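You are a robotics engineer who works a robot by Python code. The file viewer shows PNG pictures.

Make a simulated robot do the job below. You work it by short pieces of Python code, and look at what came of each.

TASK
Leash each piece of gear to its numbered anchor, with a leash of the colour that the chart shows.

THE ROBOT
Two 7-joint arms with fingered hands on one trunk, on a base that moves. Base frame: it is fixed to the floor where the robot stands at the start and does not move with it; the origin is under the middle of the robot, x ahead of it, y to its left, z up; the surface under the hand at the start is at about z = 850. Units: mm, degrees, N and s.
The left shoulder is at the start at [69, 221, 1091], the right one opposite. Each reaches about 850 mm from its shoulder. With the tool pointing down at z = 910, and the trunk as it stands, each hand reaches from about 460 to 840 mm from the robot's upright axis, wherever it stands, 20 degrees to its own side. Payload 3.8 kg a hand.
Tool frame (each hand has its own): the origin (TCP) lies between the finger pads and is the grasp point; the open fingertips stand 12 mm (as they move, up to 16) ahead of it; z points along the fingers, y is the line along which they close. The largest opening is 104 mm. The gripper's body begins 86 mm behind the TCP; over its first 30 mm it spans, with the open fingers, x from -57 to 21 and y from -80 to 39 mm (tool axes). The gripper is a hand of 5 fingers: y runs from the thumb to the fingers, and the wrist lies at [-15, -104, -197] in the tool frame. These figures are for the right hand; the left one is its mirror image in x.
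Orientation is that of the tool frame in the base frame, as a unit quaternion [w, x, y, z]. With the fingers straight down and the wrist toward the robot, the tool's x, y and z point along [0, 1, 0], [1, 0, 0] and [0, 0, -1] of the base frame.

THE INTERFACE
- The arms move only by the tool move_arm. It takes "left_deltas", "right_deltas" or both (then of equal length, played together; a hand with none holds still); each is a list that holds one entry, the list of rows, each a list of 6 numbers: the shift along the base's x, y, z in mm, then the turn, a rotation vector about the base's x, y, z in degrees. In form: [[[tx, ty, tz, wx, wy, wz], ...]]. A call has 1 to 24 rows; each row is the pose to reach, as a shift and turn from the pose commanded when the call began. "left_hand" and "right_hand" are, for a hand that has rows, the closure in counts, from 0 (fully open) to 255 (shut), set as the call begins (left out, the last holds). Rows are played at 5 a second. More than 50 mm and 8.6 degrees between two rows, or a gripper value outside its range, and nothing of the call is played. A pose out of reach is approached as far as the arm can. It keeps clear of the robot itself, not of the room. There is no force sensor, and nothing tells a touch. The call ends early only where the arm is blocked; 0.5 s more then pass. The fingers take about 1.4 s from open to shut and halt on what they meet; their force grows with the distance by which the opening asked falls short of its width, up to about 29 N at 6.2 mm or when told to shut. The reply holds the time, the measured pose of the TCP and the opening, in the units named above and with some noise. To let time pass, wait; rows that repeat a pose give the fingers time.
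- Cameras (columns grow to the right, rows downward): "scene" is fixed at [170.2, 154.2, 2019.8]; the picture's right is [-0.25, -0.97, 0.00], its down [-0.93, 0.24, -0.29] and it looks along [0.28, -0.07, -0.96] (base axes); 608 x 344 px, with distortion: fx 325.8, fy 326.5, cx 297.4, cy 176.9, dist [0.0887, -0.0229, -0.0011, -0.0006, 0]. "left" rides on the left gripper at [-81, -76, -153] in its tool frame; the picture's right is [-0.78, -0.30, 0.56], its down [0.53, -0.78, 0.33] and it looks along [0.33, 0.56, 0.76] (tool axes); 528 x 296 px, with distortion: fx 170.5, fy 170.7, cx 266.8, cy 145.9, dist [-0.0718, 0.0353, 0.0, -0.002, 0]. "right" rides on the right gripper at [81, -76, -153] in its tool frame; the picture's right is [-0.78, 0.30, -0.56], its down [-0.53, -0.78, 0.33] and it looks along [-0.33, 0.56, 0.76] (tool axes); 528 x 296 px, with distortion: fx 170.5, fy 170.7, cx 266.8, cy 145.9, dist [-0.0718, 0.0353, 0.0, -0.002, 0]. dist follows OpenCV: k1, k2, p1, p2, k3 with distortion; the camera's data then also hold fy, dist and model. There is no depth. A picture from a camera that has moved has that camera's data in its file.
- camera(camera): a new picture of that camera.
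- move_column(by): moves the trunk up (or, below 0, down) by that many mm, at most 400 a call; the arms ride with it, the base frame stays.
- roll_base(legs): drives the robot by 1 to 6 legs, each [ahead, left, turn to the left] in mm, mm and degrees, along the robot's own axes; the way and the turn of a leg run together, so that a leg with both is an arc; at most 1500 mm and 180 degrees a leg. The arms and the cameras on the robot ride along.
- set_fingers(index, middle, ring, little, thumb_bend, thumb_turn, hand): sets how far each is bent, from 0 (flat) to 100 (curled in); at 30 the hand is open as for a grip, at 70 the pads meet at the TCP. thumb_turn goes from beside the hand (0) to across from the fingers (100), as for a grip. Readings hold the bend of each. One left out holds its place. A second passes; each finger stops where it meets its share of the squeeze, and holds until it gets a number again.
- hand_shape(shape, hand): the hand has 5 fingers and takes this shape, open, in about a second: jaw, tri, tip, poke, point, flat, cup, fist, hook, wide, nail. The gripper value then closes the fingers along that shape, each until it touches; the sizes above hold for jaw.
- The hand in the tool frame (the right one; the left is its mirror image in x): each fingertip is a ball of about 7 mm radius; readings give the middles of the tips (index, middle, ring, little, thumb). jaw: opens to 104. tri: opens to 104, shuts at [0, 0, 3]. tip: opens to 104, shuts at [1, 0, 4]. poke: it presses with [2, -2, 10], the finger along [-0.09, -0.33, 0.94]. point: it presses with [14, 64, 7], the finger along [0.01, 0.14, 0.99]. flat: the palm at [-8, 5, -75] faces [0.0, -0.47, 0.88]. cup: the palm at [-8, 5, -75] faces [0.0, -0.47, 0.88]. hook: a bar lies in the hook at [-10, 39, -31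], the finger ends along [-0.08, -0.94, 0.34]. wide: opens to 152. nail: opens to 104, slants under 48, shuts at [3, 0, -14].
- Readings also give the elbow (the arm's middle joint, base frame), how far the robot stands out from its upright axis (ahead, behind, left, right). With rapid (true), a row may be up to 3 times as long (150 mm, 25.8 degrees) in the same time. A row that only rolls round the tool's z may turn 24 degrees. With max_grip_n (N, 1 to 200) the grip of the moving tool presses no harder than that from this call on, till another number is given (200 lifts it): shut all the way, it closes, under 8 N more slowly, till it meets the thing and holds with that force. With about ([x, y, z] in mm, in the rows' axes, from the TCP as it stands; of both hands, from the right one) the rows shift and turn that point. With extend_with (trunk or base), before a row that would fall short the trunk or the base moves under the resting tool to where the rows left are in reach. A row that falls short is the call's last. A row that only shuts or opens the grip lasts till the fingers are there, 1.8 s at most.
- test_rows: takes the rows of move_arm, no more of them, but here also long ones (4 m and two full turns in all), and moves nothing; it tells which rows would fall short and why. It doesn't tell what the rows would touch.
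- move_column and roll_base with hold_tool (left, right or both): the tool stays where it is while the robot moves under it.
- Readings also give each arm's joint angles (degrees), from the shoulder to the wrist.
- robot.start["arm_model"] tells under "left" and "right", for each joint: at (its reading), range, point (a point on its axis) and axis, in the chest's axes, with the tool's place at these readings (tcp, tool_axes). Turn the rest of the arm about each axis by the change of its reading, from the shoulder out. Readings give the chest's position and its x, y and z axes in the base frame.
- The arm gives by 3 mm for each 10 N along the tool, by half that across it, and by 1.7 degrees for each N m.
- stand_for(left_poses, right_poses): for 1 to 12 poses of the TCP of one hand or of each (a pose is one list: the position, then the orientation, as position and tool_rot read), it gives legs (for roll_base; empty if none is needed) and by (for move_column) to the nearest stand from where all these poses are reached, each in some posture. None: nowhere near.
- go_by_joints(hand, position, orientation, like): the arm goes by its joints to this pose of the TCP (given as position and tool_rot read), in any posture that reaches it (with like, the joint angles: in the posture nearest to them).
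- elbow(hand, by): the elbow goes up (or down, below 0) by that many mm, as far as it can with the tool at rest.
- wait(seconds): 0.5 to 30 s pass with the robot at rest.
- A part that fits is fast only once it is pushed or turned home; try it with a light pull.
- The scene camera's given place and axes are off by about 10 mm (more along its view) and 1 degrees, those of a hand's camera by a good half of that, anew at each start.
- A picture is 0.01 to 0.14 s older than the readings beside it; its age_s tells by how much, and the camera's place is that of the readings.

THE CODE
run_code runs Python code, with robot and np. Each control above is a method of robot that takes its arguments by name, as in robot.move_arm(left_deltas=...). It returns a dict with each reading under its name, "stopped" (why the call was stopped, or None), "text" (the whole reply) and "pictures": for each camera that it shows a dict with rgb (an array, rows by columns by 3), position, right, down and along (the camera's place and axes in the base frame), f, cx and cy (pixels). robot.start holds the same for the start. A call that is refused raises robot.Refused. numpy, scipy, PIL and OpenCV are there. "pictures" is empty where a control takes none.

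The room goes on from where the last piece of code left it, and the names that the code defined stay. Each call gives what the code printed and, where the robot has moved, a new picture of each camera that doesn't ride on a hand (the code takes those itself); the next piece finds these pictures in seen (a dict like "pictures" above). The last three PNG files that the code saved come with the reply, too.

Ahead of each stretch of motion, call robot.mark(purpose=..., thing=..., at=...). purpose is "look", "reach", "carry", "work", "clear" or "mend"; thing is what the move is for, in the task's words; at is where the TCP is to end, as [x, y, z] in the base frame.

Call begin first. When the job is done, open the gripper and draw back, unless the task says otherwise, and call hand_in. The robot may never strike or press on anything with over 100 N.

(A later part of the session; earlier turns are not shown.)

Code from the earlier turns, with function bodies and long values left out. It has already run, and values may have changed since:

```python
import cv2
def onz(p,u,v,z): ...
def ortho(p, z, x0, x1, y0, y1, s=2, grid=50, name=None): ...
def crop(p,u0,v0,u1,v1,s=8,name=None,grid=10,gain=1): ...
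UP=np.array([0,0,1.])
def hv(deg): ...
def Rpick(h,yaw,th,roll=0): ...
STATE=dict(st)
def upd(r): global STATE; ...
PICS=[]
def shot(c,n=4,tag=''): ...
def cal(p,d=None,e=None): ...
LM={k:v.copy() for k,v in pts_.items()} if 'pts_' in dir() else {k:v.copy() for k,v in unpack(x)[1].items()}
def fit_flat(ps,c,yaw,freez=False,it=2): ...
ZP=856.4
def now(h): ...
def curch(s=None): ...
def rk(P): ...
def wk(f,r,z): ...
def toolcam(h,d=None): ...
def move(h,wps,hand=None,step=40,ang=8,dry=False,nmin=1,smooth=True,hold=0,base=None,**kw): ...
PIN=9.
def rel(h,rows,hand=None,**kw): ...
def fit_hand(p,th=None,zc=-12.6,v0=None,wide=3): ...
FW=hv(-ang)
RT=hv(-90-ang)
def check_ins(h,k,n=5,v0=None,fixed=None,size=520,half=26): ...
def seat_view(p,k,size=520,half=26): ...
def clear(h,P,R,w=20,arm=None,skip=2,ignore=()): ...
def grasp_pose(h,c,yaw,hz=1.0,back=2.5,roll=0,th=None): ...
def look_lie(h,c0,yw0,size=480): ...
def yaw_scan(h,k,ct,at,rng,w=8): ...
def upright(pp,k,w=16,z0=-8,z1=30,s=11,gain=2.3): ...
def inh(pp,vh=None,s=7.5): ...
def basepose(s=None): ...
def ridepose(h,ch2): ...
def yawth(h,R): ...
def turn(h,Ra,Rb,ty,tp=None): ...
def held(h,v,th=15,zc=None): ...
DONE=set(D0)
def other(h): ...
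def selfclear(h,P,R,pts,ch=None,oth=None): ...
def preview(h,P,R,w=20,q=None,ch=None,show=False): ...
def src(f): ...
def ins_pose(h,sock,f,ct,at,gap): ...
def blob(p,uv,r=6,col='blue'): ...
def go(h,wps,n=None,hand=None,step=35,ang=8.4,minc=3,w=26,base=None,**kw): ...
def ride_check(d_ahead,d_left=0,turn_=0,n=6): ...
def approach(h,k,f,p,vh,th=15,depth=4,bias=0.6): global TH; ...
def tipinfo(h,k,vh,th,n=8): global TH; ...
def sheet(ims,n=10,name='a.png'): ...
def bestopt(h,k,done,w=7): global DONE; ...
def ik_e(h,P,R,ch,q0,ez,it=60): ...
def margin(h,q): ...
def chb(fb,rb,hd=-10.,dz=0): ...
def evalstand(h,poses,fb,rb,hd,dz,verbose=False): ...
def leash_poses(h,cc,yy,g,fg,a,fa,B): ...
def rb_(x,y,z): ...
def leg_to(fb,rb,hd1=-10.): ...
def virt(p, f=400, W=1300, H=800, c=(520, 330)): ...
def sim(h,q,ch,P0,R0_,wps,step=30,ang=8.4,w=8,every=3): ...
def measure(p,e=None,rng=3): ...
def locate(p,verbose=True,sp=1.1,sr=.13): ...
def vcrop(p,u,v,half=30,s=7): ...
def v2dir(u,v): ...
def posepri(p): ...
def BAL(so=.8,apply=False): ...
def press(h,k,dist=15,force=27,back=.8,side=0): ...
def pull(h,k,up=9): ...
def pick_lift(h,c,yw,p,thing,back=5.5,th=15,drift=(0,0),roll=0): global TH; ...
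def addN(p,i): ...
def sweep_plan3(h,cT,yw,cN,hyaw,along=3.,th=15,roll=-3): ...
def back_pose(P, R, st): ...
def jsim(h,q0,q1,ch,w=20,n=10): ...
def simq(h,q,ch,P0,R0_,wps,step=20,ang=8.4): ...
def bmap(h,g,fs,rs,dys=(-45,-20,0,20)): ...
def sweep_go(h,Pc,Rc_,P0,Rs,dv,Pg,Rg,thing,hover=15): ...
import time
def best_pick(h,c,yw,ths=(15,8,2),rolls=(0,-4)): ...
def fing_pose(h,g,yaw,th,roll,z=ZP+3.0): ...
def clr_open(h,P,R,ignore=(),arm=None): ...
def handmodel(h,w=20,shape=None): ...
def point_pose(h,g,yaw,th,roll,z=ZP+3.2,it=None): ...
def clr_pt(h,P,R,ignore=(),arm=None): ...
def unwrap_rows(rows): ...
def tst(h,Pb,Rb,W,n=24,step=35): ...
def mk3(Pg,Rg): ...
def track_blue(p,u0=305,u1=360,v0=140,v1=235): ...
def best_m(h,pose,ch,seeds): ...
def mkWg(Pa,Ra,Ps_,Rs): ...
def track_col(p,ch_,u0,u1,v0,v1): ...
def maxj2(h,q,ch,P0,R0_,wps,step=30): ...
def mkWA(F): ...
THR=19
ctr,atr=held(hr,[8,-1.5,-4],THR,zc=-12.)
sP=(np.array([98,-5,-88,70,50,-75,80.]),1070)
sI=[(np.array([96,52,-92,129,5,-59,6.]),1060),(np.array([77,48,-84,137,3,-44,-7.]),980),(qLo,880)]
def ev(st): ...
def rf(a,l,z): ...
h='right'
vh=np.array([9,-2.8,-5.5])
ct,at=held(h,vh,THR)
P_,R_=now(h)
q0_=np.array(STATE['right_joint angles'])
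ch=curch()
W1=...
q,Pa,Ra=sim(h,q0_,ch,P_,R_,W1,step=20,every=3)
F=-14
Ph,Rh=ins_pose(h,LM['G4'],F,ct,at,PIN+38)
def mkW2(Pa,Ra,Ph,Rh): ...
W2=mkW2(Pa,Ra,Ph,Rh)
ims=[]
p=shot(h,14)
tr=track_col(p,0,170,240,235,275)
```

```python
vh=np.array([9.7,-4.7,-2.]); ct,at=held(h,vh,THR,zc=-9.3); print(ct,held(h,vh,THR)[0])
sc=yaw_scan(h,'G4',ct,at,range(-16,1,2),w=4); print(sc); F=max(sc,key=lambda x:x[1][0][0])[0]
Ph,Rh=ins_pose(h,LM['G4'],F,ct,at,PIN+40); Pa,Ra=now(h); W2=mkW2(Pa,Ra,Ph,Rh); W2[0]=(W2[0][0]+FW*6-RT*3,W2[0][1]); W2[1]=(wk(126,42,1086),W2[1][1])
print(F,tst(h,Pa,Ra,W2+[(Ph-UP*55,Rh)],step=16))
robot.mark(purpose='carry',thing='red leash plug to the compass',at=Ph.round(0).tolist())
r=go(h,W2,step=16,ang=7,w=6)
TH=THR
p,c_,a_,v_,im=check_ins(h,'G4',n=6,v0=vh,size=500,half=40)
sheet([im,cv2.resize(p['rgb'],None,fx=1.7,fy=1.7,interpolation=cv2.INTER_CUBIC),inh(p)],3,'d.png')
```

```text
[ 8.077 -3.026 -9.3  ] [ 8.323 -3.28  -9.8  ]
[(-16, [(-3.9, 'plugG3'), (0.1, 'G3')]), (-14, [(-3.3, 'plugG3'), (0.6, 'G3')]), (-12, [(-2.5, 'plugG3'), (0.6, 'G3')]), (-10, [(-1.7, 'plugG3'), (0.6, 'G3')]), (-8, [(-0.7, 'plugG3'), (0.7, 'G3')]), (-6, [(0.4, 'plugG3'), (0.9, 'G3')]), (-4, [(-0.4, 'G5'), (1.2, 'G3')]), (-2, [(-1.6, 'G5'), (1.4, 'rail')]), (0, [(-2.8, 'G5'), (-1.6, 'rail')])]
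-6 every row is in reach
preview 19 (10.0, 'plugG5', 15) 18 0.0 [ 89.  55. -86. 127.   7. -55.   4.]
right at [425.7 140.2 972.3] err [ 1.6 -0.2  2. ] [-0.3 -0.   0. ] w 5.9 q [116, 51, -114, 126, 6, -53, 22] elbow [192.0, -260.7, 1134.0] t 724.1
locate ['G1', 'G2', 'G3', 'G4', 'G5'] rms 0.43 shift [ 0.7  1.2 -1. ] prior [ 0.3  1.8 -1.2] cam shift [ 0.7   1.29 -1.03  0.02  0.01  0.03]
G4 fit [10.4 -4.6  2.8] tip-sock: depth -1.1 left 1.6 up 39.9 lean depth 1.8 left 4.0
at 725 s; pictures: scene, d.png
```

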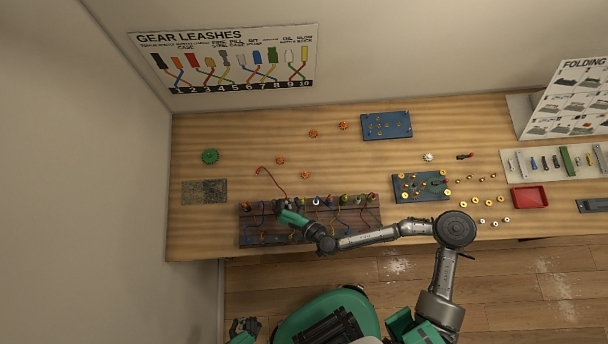

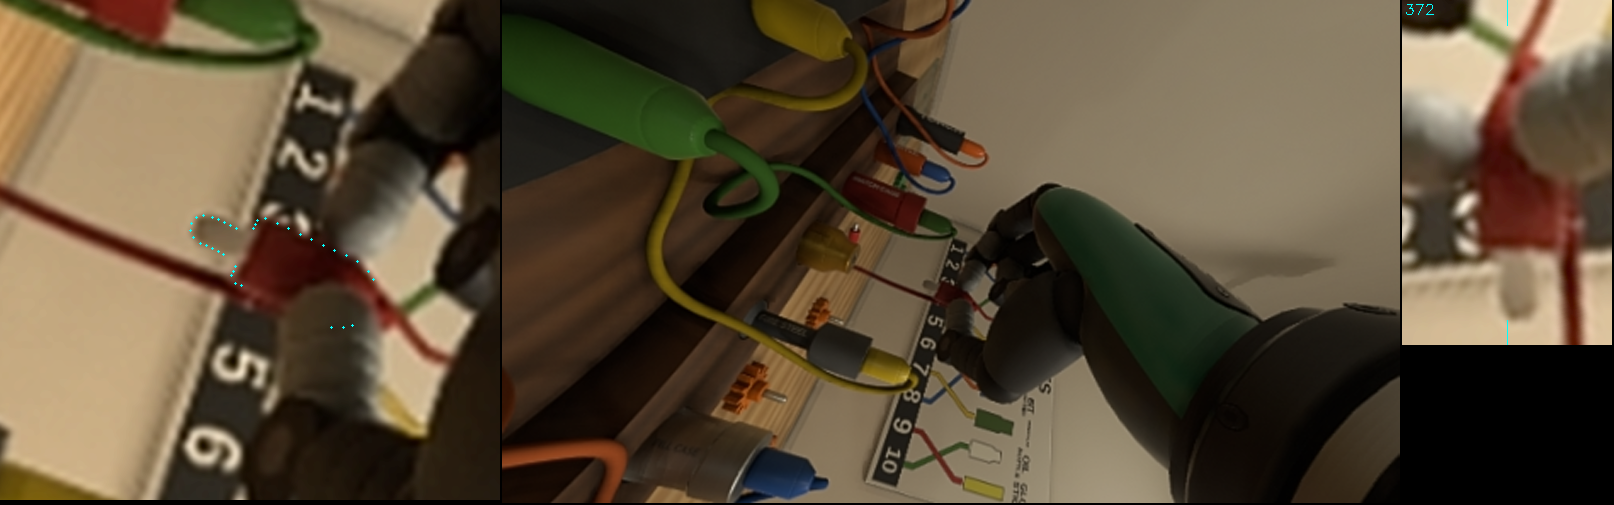

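```python
P_,R_,q=p['loc']; print('cam',np.round(rk(q['position'])),q['position'][2].round())
vh=np.array([10.2,-4.65,1.5]); ct,at=held(h,vh,THR,zc=-9.3)
S_=handmodel(h,4)
for F_ in (-10,-8,-6,-4):
    Pi,Ri=ins_pose(h,LM['G4'],F_,ct,at,0); cam=Pi+Ri@toolcam(h)['position']
    print(F_,np.round(rk(cam)),cam[2].round(),clear(h,Pi,Ri,4,ignore=('G4',)),clear(h,Pi,Ri,4,ignore=('G4','G3','G5','plugG3','plugG5')))
ps=shot('scene',8)
sheet([upright(p,'G4',w=64,z0=-15,z1=85,s=7,gain=1.8),cv2.resize(ps['rgb'][185:275,240:370],None,fx=7,fy=7,interpolation=cv2.INTER_CUBIC)])
```

```text
cam [-147.  225.] 945.0
-10 [-154.  217.] 899.0 [(-2.8, 'plugG3', 27), (-1.2, 'G3', 27), (1.9, 'G5', 15)] [(13.8, 'rail', 62), (20.6, 'board', 62), (21.7, 'table', 62)]
-8 [-152.  222.] 899.0 [(-1.7, 'plugG3', 27), (-1.2, 'G3', 27), (1.5, 'G5', 15)] [(11.4, 'rail', 62), (19.0, 'board', 62), (19.4, 'plugA6', 62)]
-6 [-149.  227.] 899.0 [(-1.1, 'G3', 27), (-0.6, 'plugG3', 27), (1.2, 'G5', 17)] [(8.8, 'rail', 62), (15.1, 'plugA6', 62), (17.5, 'board', 62)]
-4 [-146.  233.] 899.0 [(-0.8, 'G3', 27), (-0.0, 'G5', 17), (0.6, 'plugG3', 27)] [(6.1, 'rail', 62), (11.2, 'plugA6', 62), (16.0, 'board', 62)]
at 726 s; pictures: a.png
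```

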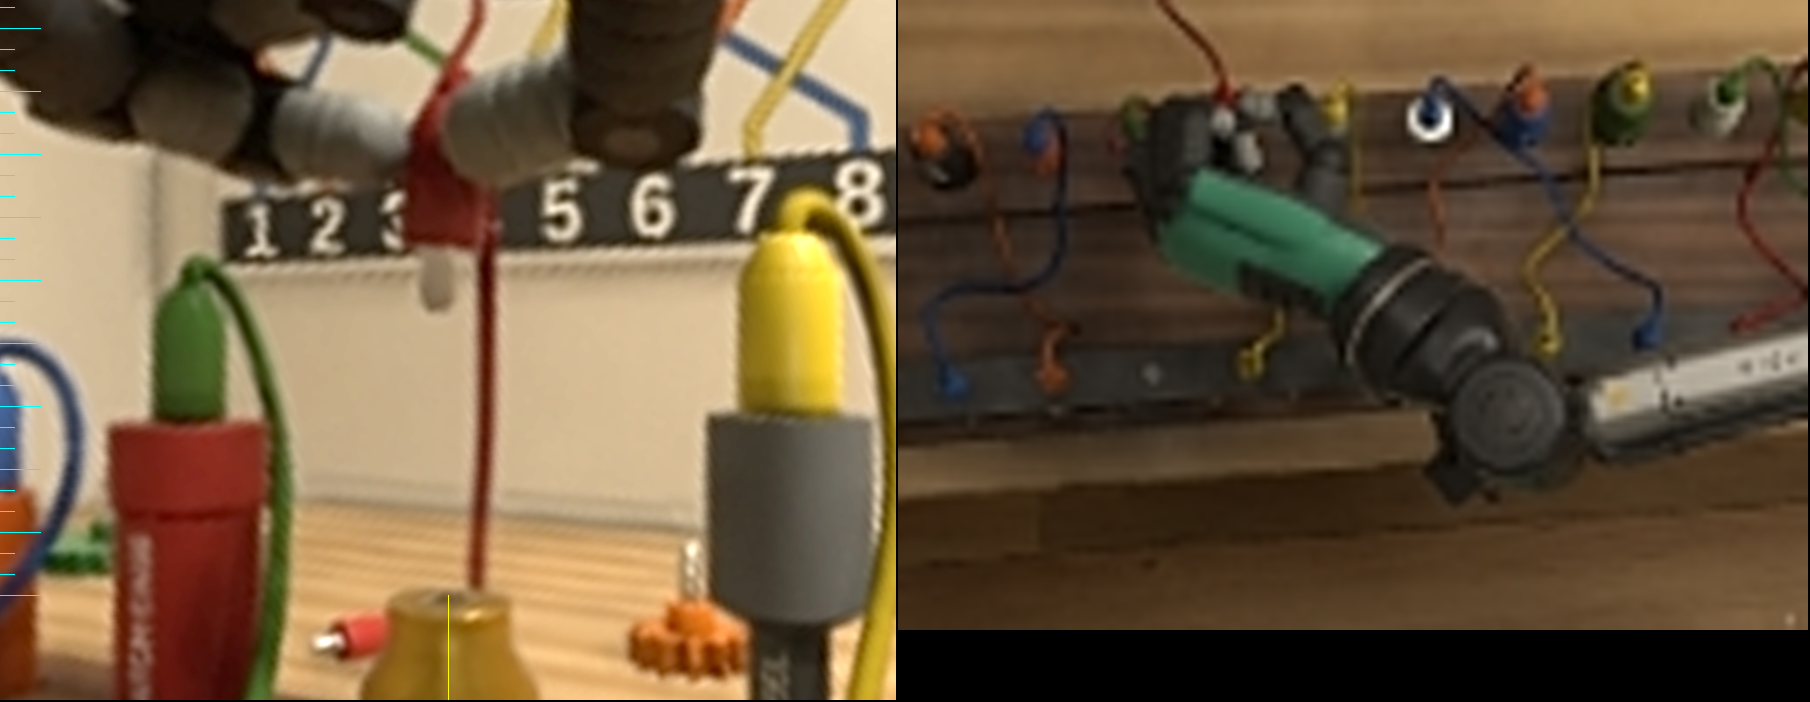

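```python
F=-6; los=(LM['G4']-q['position'])*[1,1,0]; los/=np.linalg.norm(los)
Pi,Ri=ins_pose(h,LM['G4']-los*.2,F,ct,at,PIN+5.5)
r=move(h,[(Pi+UP*20,Ri),(Pi,Ri)],step=9,ang=3,base=(P_,R_))
p,v_,los,lat=tipinfo(h,'G4',vh,THR)
sheet([inh(PICS[-3]),inh(p),upright(p,'G4',w=16,z0=-8,z1=34,s=16,gain=1.9),upright(p,'G4',w=64,z0=-15,z1=70,s=7,gain=1.8)],10)
```

```text
right at [423.9 140.4 937.4] err [-0.1 -0.2  1.3] [ 0.2 -0.2  0.1] w 5.8 q [112, 50, -115, 124, 2, -54, 22] t 727.6
["right joints allow a turn about the tool's z of: [220.0, -220.0]"]
locate ['G1', 'G2', 'G4', 'G5'] rms 0.37 shift [ 1.6  0.3 -0.5] prior [ 0.7  0.5 -1.1] cam shift [ 1.61  0.32 -0.62  0.01 -0.03 -0.01]
loc [425.3 140.7 937.1] depth 1.0 left 0.5 up 6.1
cam [423.7 140.4 937.6] depth -0.6 left 0.7 up 6.7
read [424.6 141.4 935.3] depth 0.6 left 1.4 up 4.4
fk [424.9 141.1 936.5] depth 0.8 left 1.0 up 5.6
fit [ 9.9 -4.3  3.1] held [ 8.5 -2.9 -9.8] tips [4.8, 9.5, -12.6] [3.4, -12.7, -14.9] los [ 0.95  0.33 -0.  ] cam [252.  83. 914.]
at 728 s; pictures: scene, a.png
```

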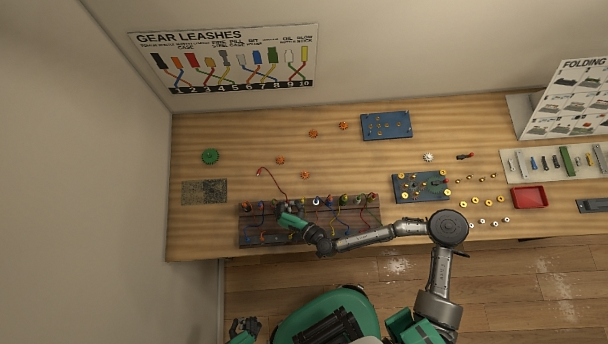

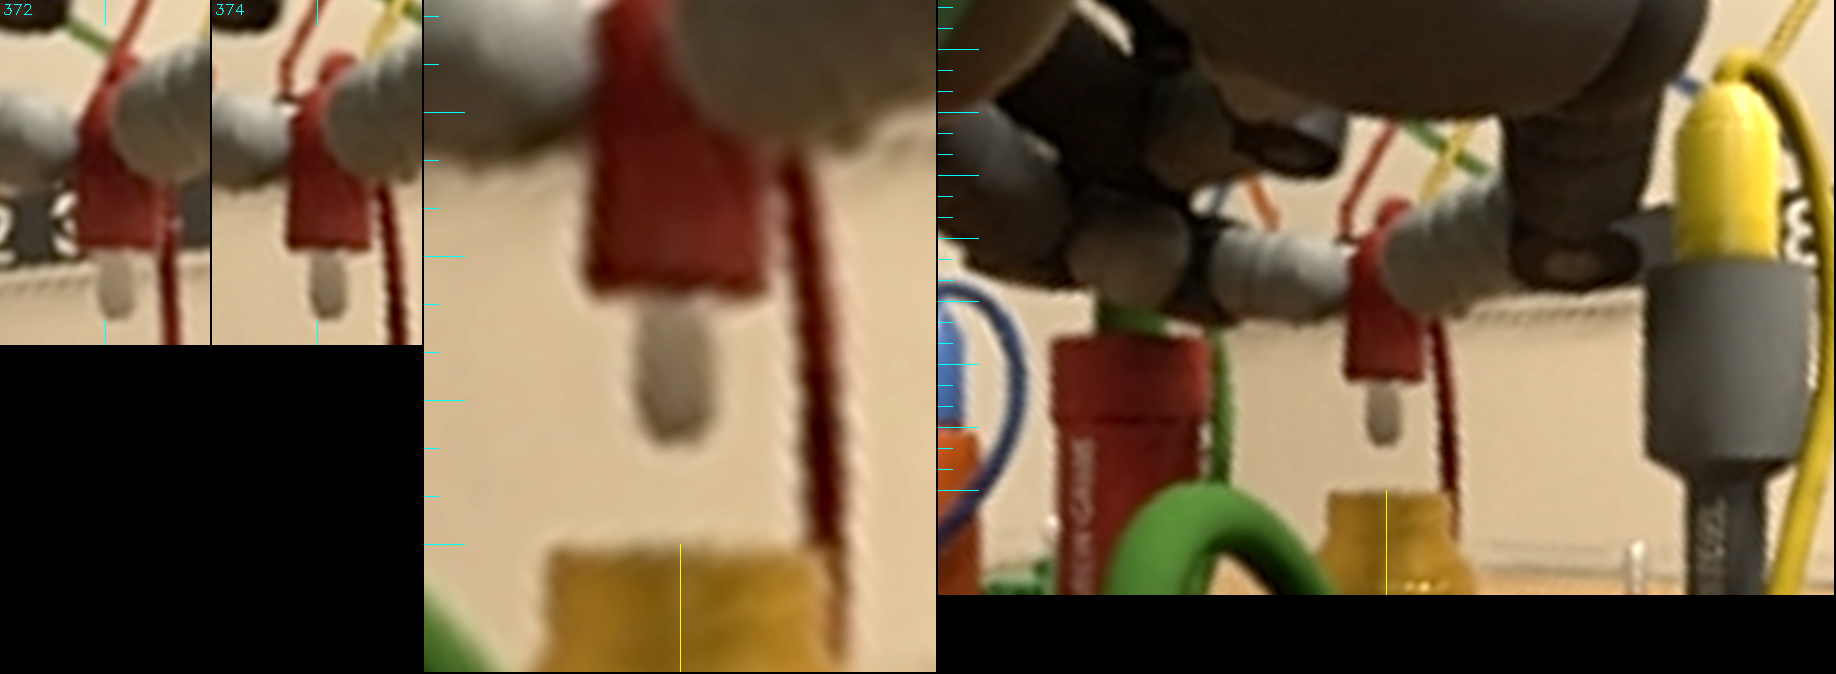

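```python
robot.mark(purpose='work',thing='leash plug into compass',at=[424,140,921])
s_=-los*1.0-lat*.5
r=rel(h,[s_-UP*3,s_-UP*5.8,s_-UP*8,s_-UP*10],max_grip_n=11)
p=shot(h,8); print(locate(p)[0].round(1))
sheet([inh(PICS[-2]),inh(p),upright(p,'G4',w=16,z0=-8,z1=34,s=16,gain=2.0),upright(p,'G4',w=64,z0=-15,z1=70,s=7,gain=1.8)],10)
```

```text
right at [421.7 139.4 927.4] moved [ -2.   -1.  -10.2] [0.1 0.1 0. ] w 4.8 tips [4.8, 9.5, -12.6] [2.4, -12.1, -14.9] t 729.0
locate ['G1', 'G2'] rms 0.15 shift [1.7 0.3 0.5] prior [ 1.5  0.4 -0.3] cam shift [ 1.69  0.37  0.37  0.03 -0.02 -0.  ]
[423.4 139.7 927.9]
at 729 s; pictures: scene, a.png
```

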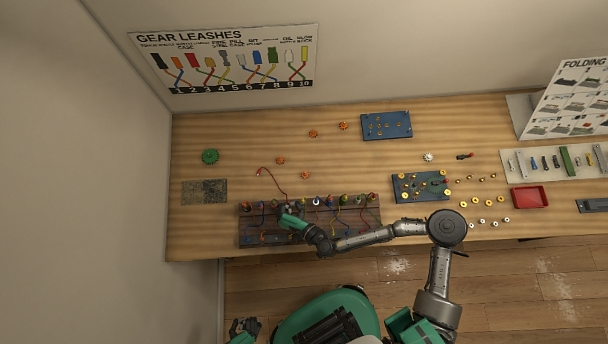

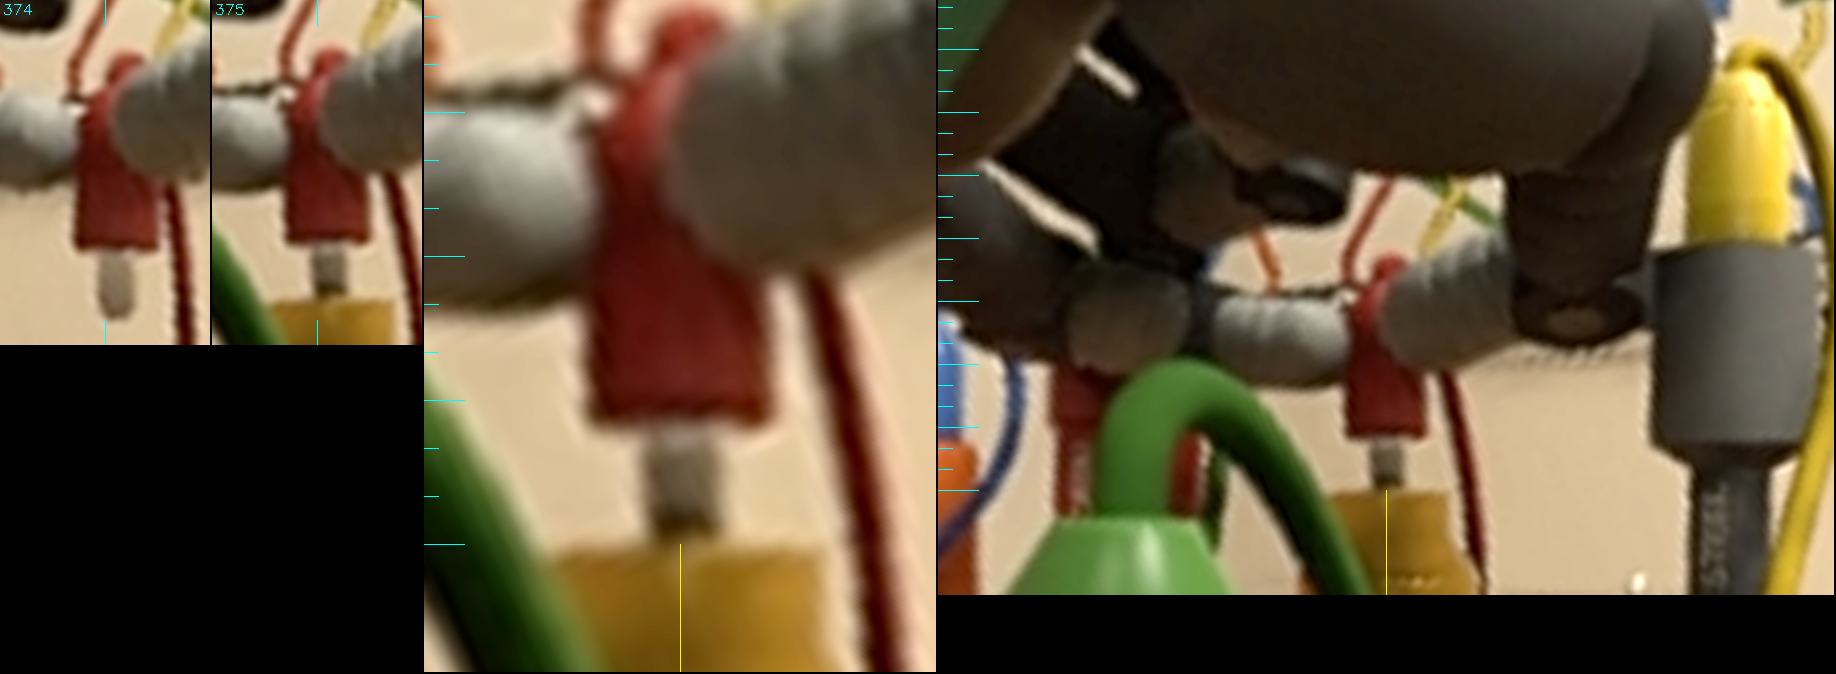

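```python
r=rel(h,[los*.2,-UP*2.2+los*.4,-UP*4.4+los*.5,-UP*6.5+los*.5],max_grip_n=26)
p=shot(h,8); print(locate(p)[0].round(1))
sheet([inh(PICS[-2]),inh(p),upright(p,'G4',w=16,z0=-8,z1=34,s=16,gain=2.0),upright(p,'G4',w=64,z0=-15,z1=70,s=7,gain=1.8)],10)
```

```text
right at [422.  138.9 925.2] moved [ 0.3 -0.5 -2.2] [ 0.  -0.3 -0. ] w 3.6 tips [2.8, 9.6, -13.1] [2.0, -11.3, -15.5] t 730.1
locate ['G1', 'G2', 'G4'] rms 0.15 shift [1.9 1.2 0.2] prior [ 1.3  1.1 -0.6] cam shift [1.91 1.28 0.15 0.03 0.01 0.04]
[423.9 140.  925.3]
at 730 s; pictures: scene, a.png
```

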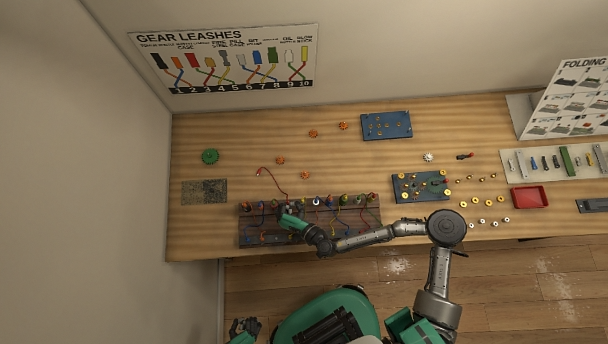

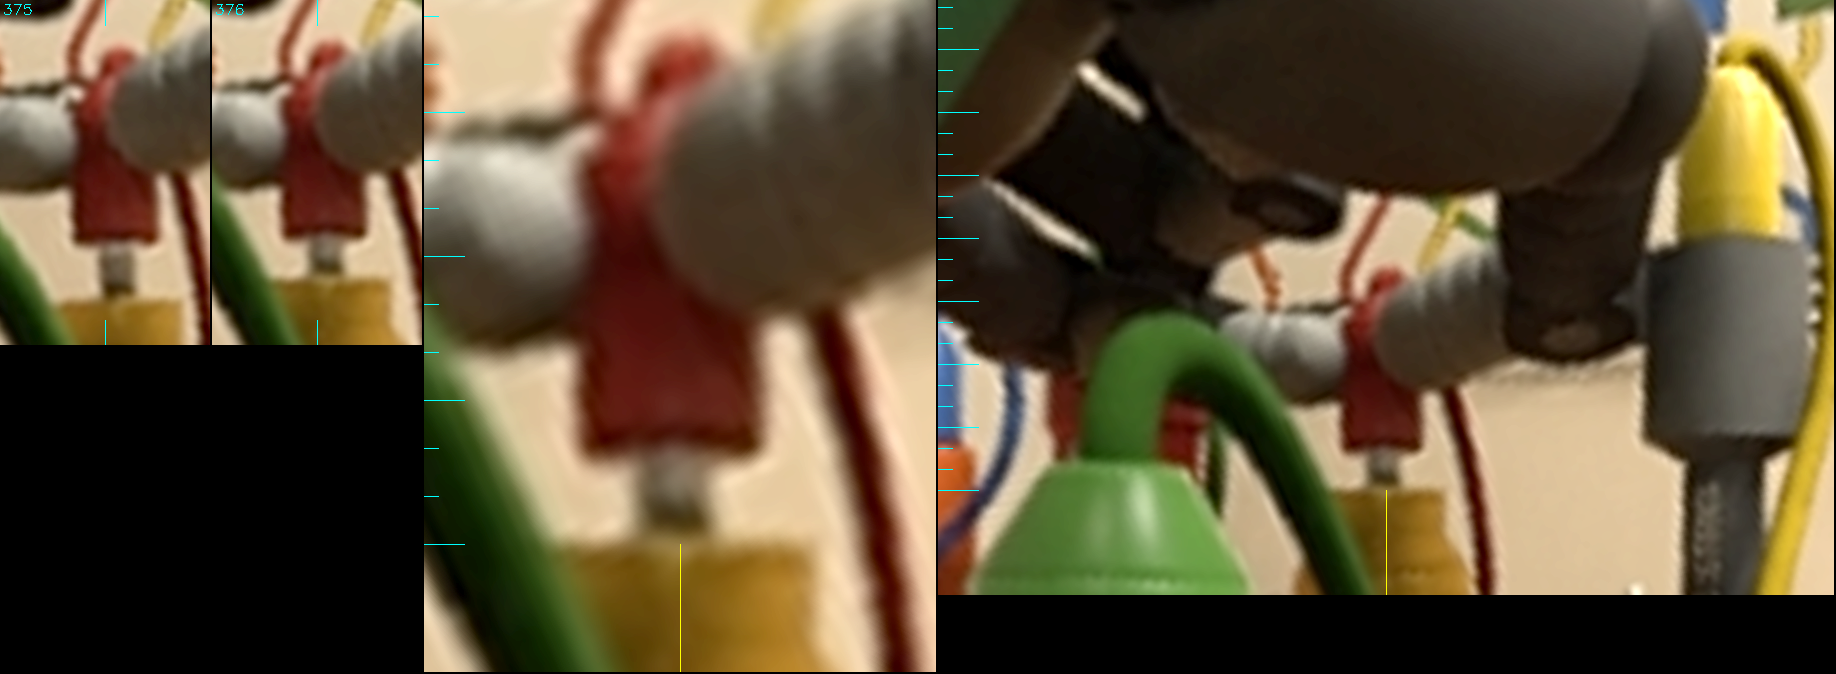

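```python
s_=los*.2
r=rel(h,[s_*.6-UP*1.5,s_-UP*4,s_-UP*6.5,s_-UP*8.5],max_grip_n=29)
p=shot(h,8); print(locate(p)[0].round(1))
sheet([inh(PICS[-2]),inh(p),upright(p,'G4',w=16,z0=-8,z1=34,s=16,gain=2.0),upright(p,'G4',w=64,z0=-15,z1=70,s=7,gain=1.8)],10)
```

```text
right at [422.2 140.4 918.8] moved [ 0.2  1.6 -6.4] [ 0.1 -0.1  0.1] w 2.0 tips [3.7, 8.5, -13.0] [1.1, -11.2, -15.5] t 731.1
locate ['G1', 'N5'] rms 0.17 shift [ 1.4  0.3 -0.6] prior [ 1.1  0.1 -0.4] cam shift [ 1.31  0.57 -0.41  0.08  0.08 -0.01]
[423.6 140.7 918.2]
at 731 s; pictures: scene, a.png
```

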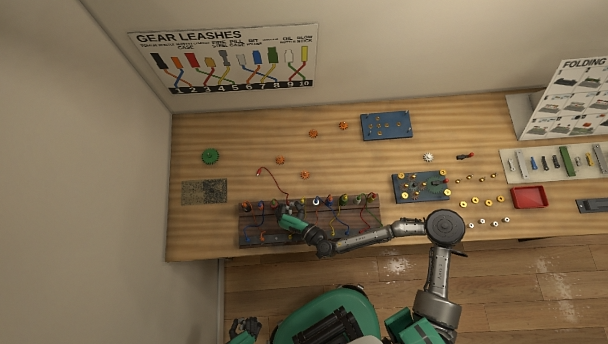

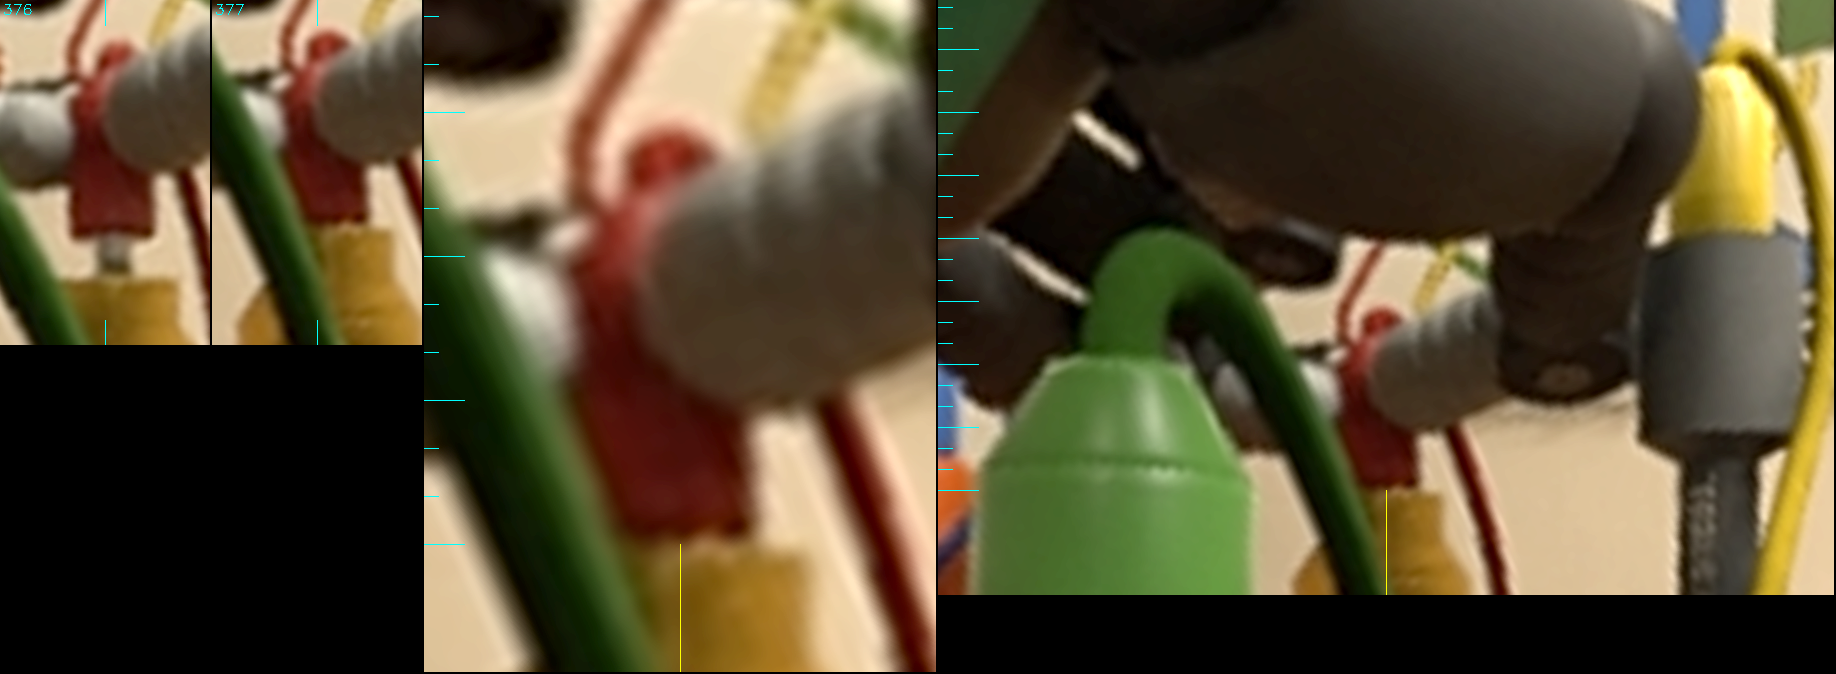

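```python
r=rel(h,[-UP*1,-UP*2,-UP*2])
p=shot(h,10); print(locate(p)[0].round(1))
sheet([inh(PICS[-2],s=14),inh(p,s=14)],10)
```

```text
right at [423.3 140.8 917.3] moved [ 1.1  0.4 -1.5] [ 0.  -0.1  0. ] w 2.3 tips [3.7, 8.5, -13.0] [0.0, -11.3, -15.0] t 732.0
locate ['N5'] rms 0.04 shift [ 0.3  0.5 -0.3] prior [ 0.3  0.2 -0.8] cam shift [ 0.31  0.52 -0.3   0.   -0.01 -0.  ]
[423.6 141.3 917. ]
at 732 s; pictures: scene, a.png
```

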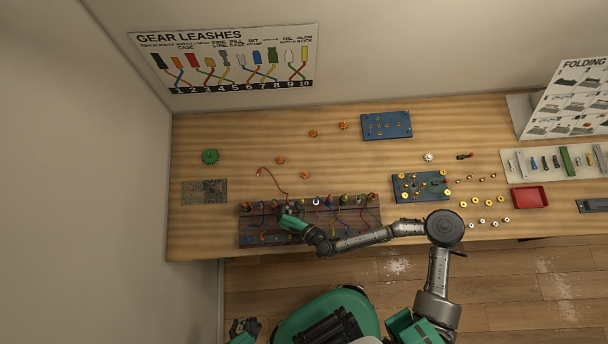

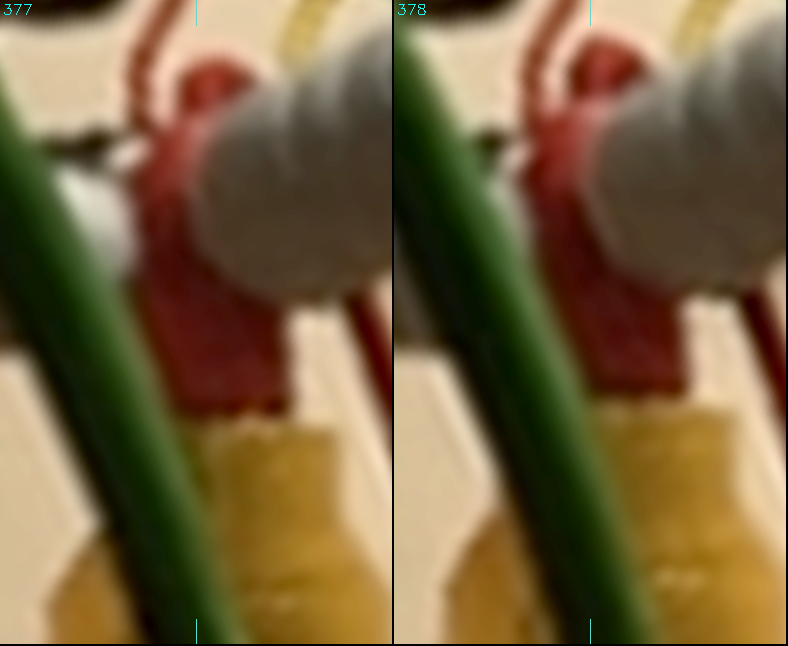

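```python
P_,R_=now(h); f_=R_[:,2]*[1,1,0]; f_/=np.linalg.norm(f_)
robot.mark(purpose='clear',thing='red leash plug',at=(P_-f_*12+UP*56).round(0).tolist())
r=rel(h,[UP*3,UP*6])
r=rel(h,[UP*0,UP*.5-f_*.8,UP*1-f_*2.5,UP*3-f_*6,UP*12-f_*10,UP*28-f_*12,UP*44-f_*12,UP*57-f_*11],hand=int(round(255*(1-12/104))))
DONE.add('G4')
p=shot(h,10); locate(p); ps=shot('scene',10); print(STATE['right_joint angles'],STATE['right_elbow'])
cB,yB=fit_flat([cal(ps)],onz(cal(ps),259,171,ZP),150)[:2]; print(cB,yB,np.round(rk(cB)))
sheet([upright(p,'G4',gain=1.9),seat_view(p,'G4',418),upright(p,'G4',w=64,z0=-15,z1=60,s=5.5,gain=1.8),ortho(cal(ps),ZP,400,640,60,300,s=2.5)])
```

```text
right at [423.1 139.  917.5] moved [-0.3 -1.8  0.3] [-0.2  0.5  0.1] w 2.2 tips [3.7, 8.5, -13.0] [0.0, -11.3, -15.0] t 732.6
right at [412.8 141.  971.1] moved [-10.3   2.   53.6] [-0.   0.1 -0.1] w 12.7 tips [3.4, 13.5, -13.1] [1.8, -14.7, -14.7] t 735.3
locate ['G1', 'G2', 'G3', 'G4', 'G5'] rms 0.32 shift [ 0.8 -0.   0.2] prior [0.6 1.  0.2] cam shift [0.71 0.14 0.23 0.04 0.03 0.  ]
[117.6, 50.8, -114.3, 127.9, 9.6, -55.3, 18.7] [193.9, -256.1, 1141.1]
[571.159 213.457 856.63 ] 137.54406180464332 [143.  42.]
at 735 s; pictures: scene, a.png
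```

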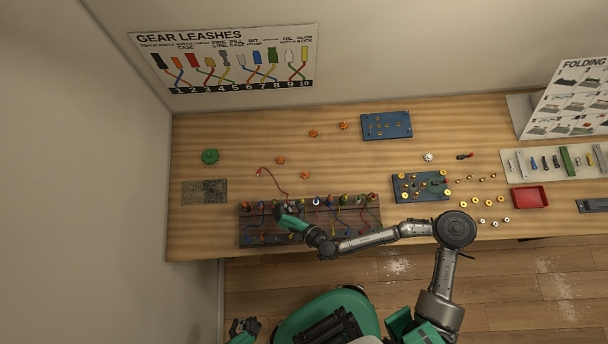

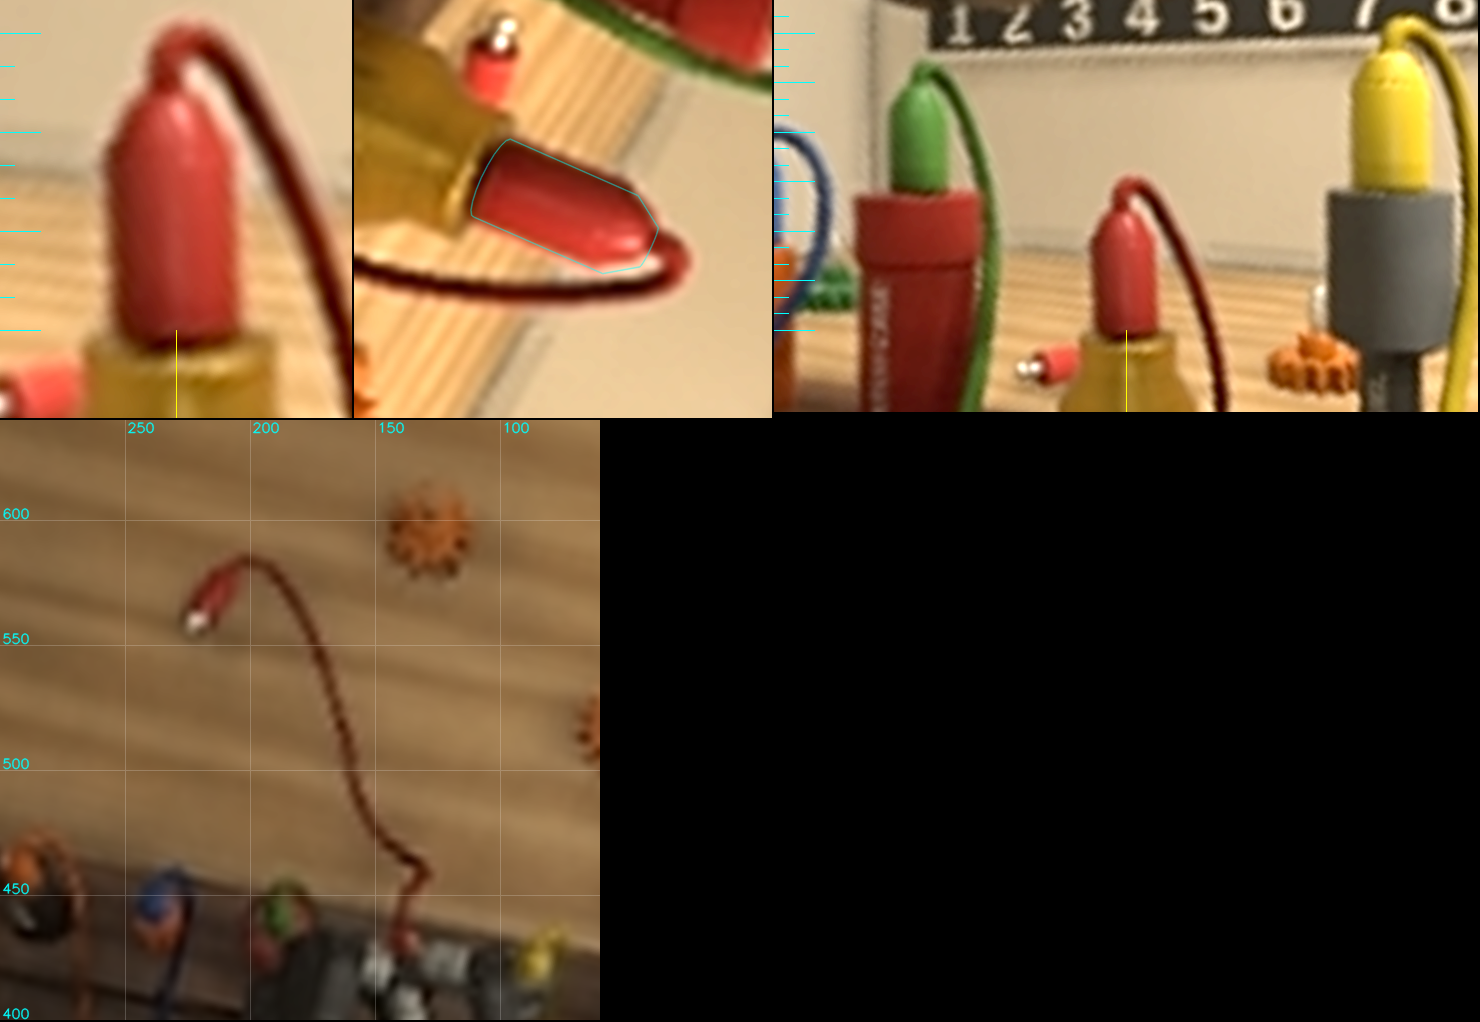

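```python
b,hd0,_=basepose(); fb0,rb0=rk(b)
for d in (0,30,50,70):
    st=tuple(rk(b+hv(hd0)*d))+(hd0,); ch2=chb(*st)
    print(d,[(y,th,best_m(h,grasp_pose(h,cB,y,hz=.9,back=5.5,th=th),ch2,[sP])[0]) for y in (132,140) for th in (12,16)],[best_m(h,ins_pose(h,LM['A3'],F_,ctr,atr,0),ch2,sI[:2]) for F_ in (-8,-14)])
Pg,Rg=grasp_pose(h,cB,138,hz=.9,back=5.5,th=15); print(clear(h,Pg,Rg,24,ignore=('table',)))
Pb,Rb=now(h)
def mk3(Pb,Rb,Pg,Rg): return [(Pb+UP*22+FW*20,turn(h,Rb,Rg,.04,.25)),(wk(72,98,1010),turn(h,Rb,Rg,.4,.68)),(Pg+UP*110-FW*10+RT*12,turn(h,Rb,Rg,.9,.96)),(Pg+UP*55,Rg),(Pg+UP*30,Rg)]
print(tst(h,Pb,Rb,mk3(Pb,Rb,Pg,Rg)+[(Pg,Rg)]))
```

```text
0 [(132, 12, -14), (132, 16, -19), (140, 12, -51), (140, 16, -64)] [(15, [74, 38, -91, 129, -15, -76, 12]), (18, [96, 29, -110, 126, -6, -87, 30])]
30 [(132, 12, 17), (132, 16, 15), (140, 12, 11), (140, 16, 5)] [(11, [96, 33, -112, 133, -10, -84, 29]), (13, [76, 33, -95, 131, -16, -89, 15])]
50 [(132, 12, 24), (132, 16, 23), (140, 12, 20), (140, 16, 17)] [(8, [97, 33, -114, 136, -10, -88, 30]), (10, [77, 32, -98, 134, -17, -93, 16])]
70 [(132, 12, 30), (132, 16, 28), (140, 12, 26), (140, 16, 24)] [(5, [76, 37, -99, 139, -20, -88, 14]), (8, [97, 26, -115, 136, -7, -100, 33])]
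[(30.9, 'ob2', 44), (66.3, 'plugG3', 62), (78.0, 'G3', 62)]
right hand would fall short: row 12, 13, 14, 15 (row 12: the arm is stretched; short by 8.0 mm and 2.0 degrees; the last pose is in reach with the trunk moved by -50.0 mm; with extend_with t
at 735 s; pictures: scene
```

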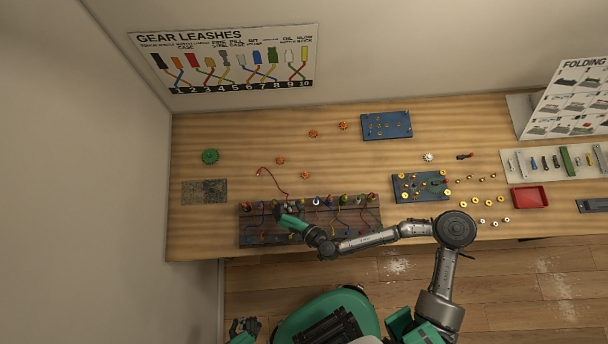

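```python
THB=15; Pg,Rg=grasp_pose(h,cB,138,hz=.9,back=5.5,th=THB)
sh=hv(hd0)*42
W3=[(Pb+UP*22+FW*16,turn(h,Rb,Rg,.04,.25)),(wk(56,112,1012),turn(h,Rb,Rg,.4,.62)),(Pg+UP*140-FW*6+RT*8-sh,turn(h,Rb,Rg,.9,.93))]
print(tst(h,Pb,Rb,W3))
robot.mark(purpose='reach',thing='free plug of the red leash',at=Pg.round(0).tolist())
r=go(h,W3,hand=196,step=30)
rc=ride_check(42,0,0,2); print(rc); assert min(x[0] for o in rc for x in o)>25
r=upd(robot.roll_base(legs=[[42,0,0]])); print(r['robot x, y, heading'],rk(basepose()[0]),r['stopped'])
Pn,Rn=now(h); W4=[(Pg+UP*70,Rg),(Pg+UP*30,Rg)]; t=tst(h,Pn,Rn,W4+[(Pg,Rg)]); print(t); assert t.startswith('every')
r=go(h,W4,step=28)
p,c,yw,im=look_lie(h,cB,yB); sheet([im,cv2.resize(p['rgb'],None,fx=1.6,fy=1.6)],2)
```

```text
every row is in reach
preview 11 (15.2, 'plugG5', 15) 0 0.0 [103.  21. -75.  48.  95. -67.  -9.]
right at [525.3 193.1 984.7] err [-1.4 -0.   1.9] [ 0.3  0.  -0.3] w 24.2 q [113, 21, -98, 48, 116, -59, -11] elbow [231.9, -110.3, 1145.4] t 738.0
[[(100.0, 'plugG3', 15), (85.8, 'side', 57)], [(117.4, 'plugG3', 15), (76.8, 'side', 57)]]
[-138.2, 100.2, 15.1] (np.float64(-535.6100809165368), np.float64(283.44298212738977)) None
every row is in reach
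preview 4 (29.1, 'table', 15) 3 0.0 [ 96.  19. -83.  42. 105. -56. -12.]
right at [575.1 209.7 873. ] err [ 0.4 -1.1  0.3] [-0.1 -0.1  0.1] w 24.2 q [101, 18, -97, 41, 119, -52, -15] elbow [280.3, -84.2, 1086.8] t 741.5
lie [568.2 214.1 856.6] 142.3 was [571.2 213.5 856.6] 137.5
at 742 s; pictures: scene, a.png
```

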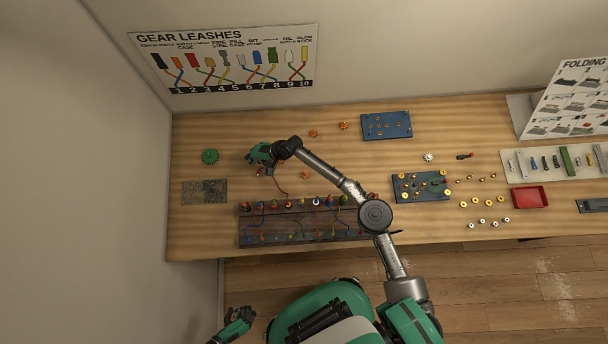

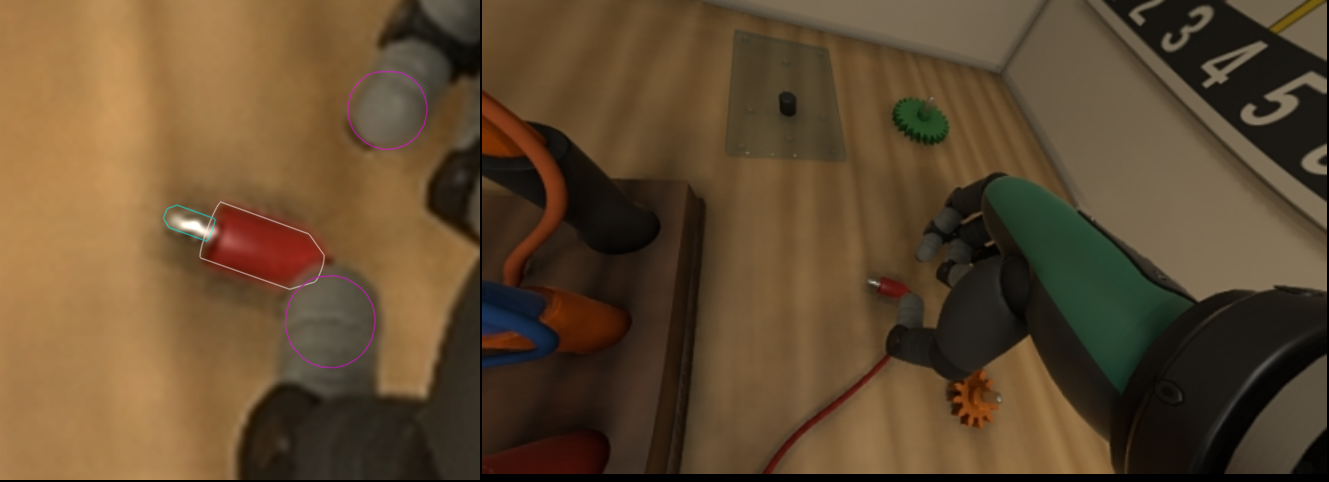

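```python
Pg,Rg=grasp_pose(h,c,138,hz=.9,back=5.2,th=THB); print(clear(h,Pg,Rg,24,ignore=('table',)))
r=move(h,[(Pg+UP*14,Rg)],step=6,ang=3)
p,c,yw,im=look_lie(h,c,yw); sheet([im,ortho(cal(p),ZP,510,600,160,240,s=6,grid=10)],3,'b.png')
assert abs(yw-141)<6
p,vh=pick_lift(h,c,yw-3,p,'free plug of the red leash',back=5.0,th=THB,drift=(-8,-4))
```

```text
[(30.7, 'ob2', 44), (63.7, 'plugG3', 62), (76.0, 'G3', 62)]
right at [570.8 212.  857.9] err [-0.6  0.3  1.2] [-0.2 -0.   0. ] w 24.2 q [100, 19, -97, 42, 118, -50, -15] t 742.6
["right joints allow a turn about the tool's z of: [80.0, -10.0]"]
lie [567.9 215.1 856.6] 142.9 was [568.2 214.1 856.6] 142.3
right at [571.6 212.8 842.6] err [ 0.5 -0.1 -0.1] [ 0.   0.4 -0.2] w 24.3 q [98, 17, -95, 38, 119, -51, -19] t 743.6
["right joints allow a turn about the tool's z of: [80.0, -10.0]"]
right at [571.5 212.9 842.4] moved [-0.2  0.1 -0.2] [-0. -0.  0.] w 12.7 tips [4.0, 10.8, -14.0] [2.5, -14.7, -15.4] t 744.4
right at [563.9 210.6 888.6] moved [-7.5 -2.3 46.2] [-0.1 -0.1  0. ] w 7.6 tips [3.6, 10.5, -13.6] [3.2, -12.8, -14.6] t 746.1
in hand [ 6.2 -1.2 -2.4] [  6.7  -1.7 -13.5]
at 746 s; pictures: scene, b.png, a.png
```

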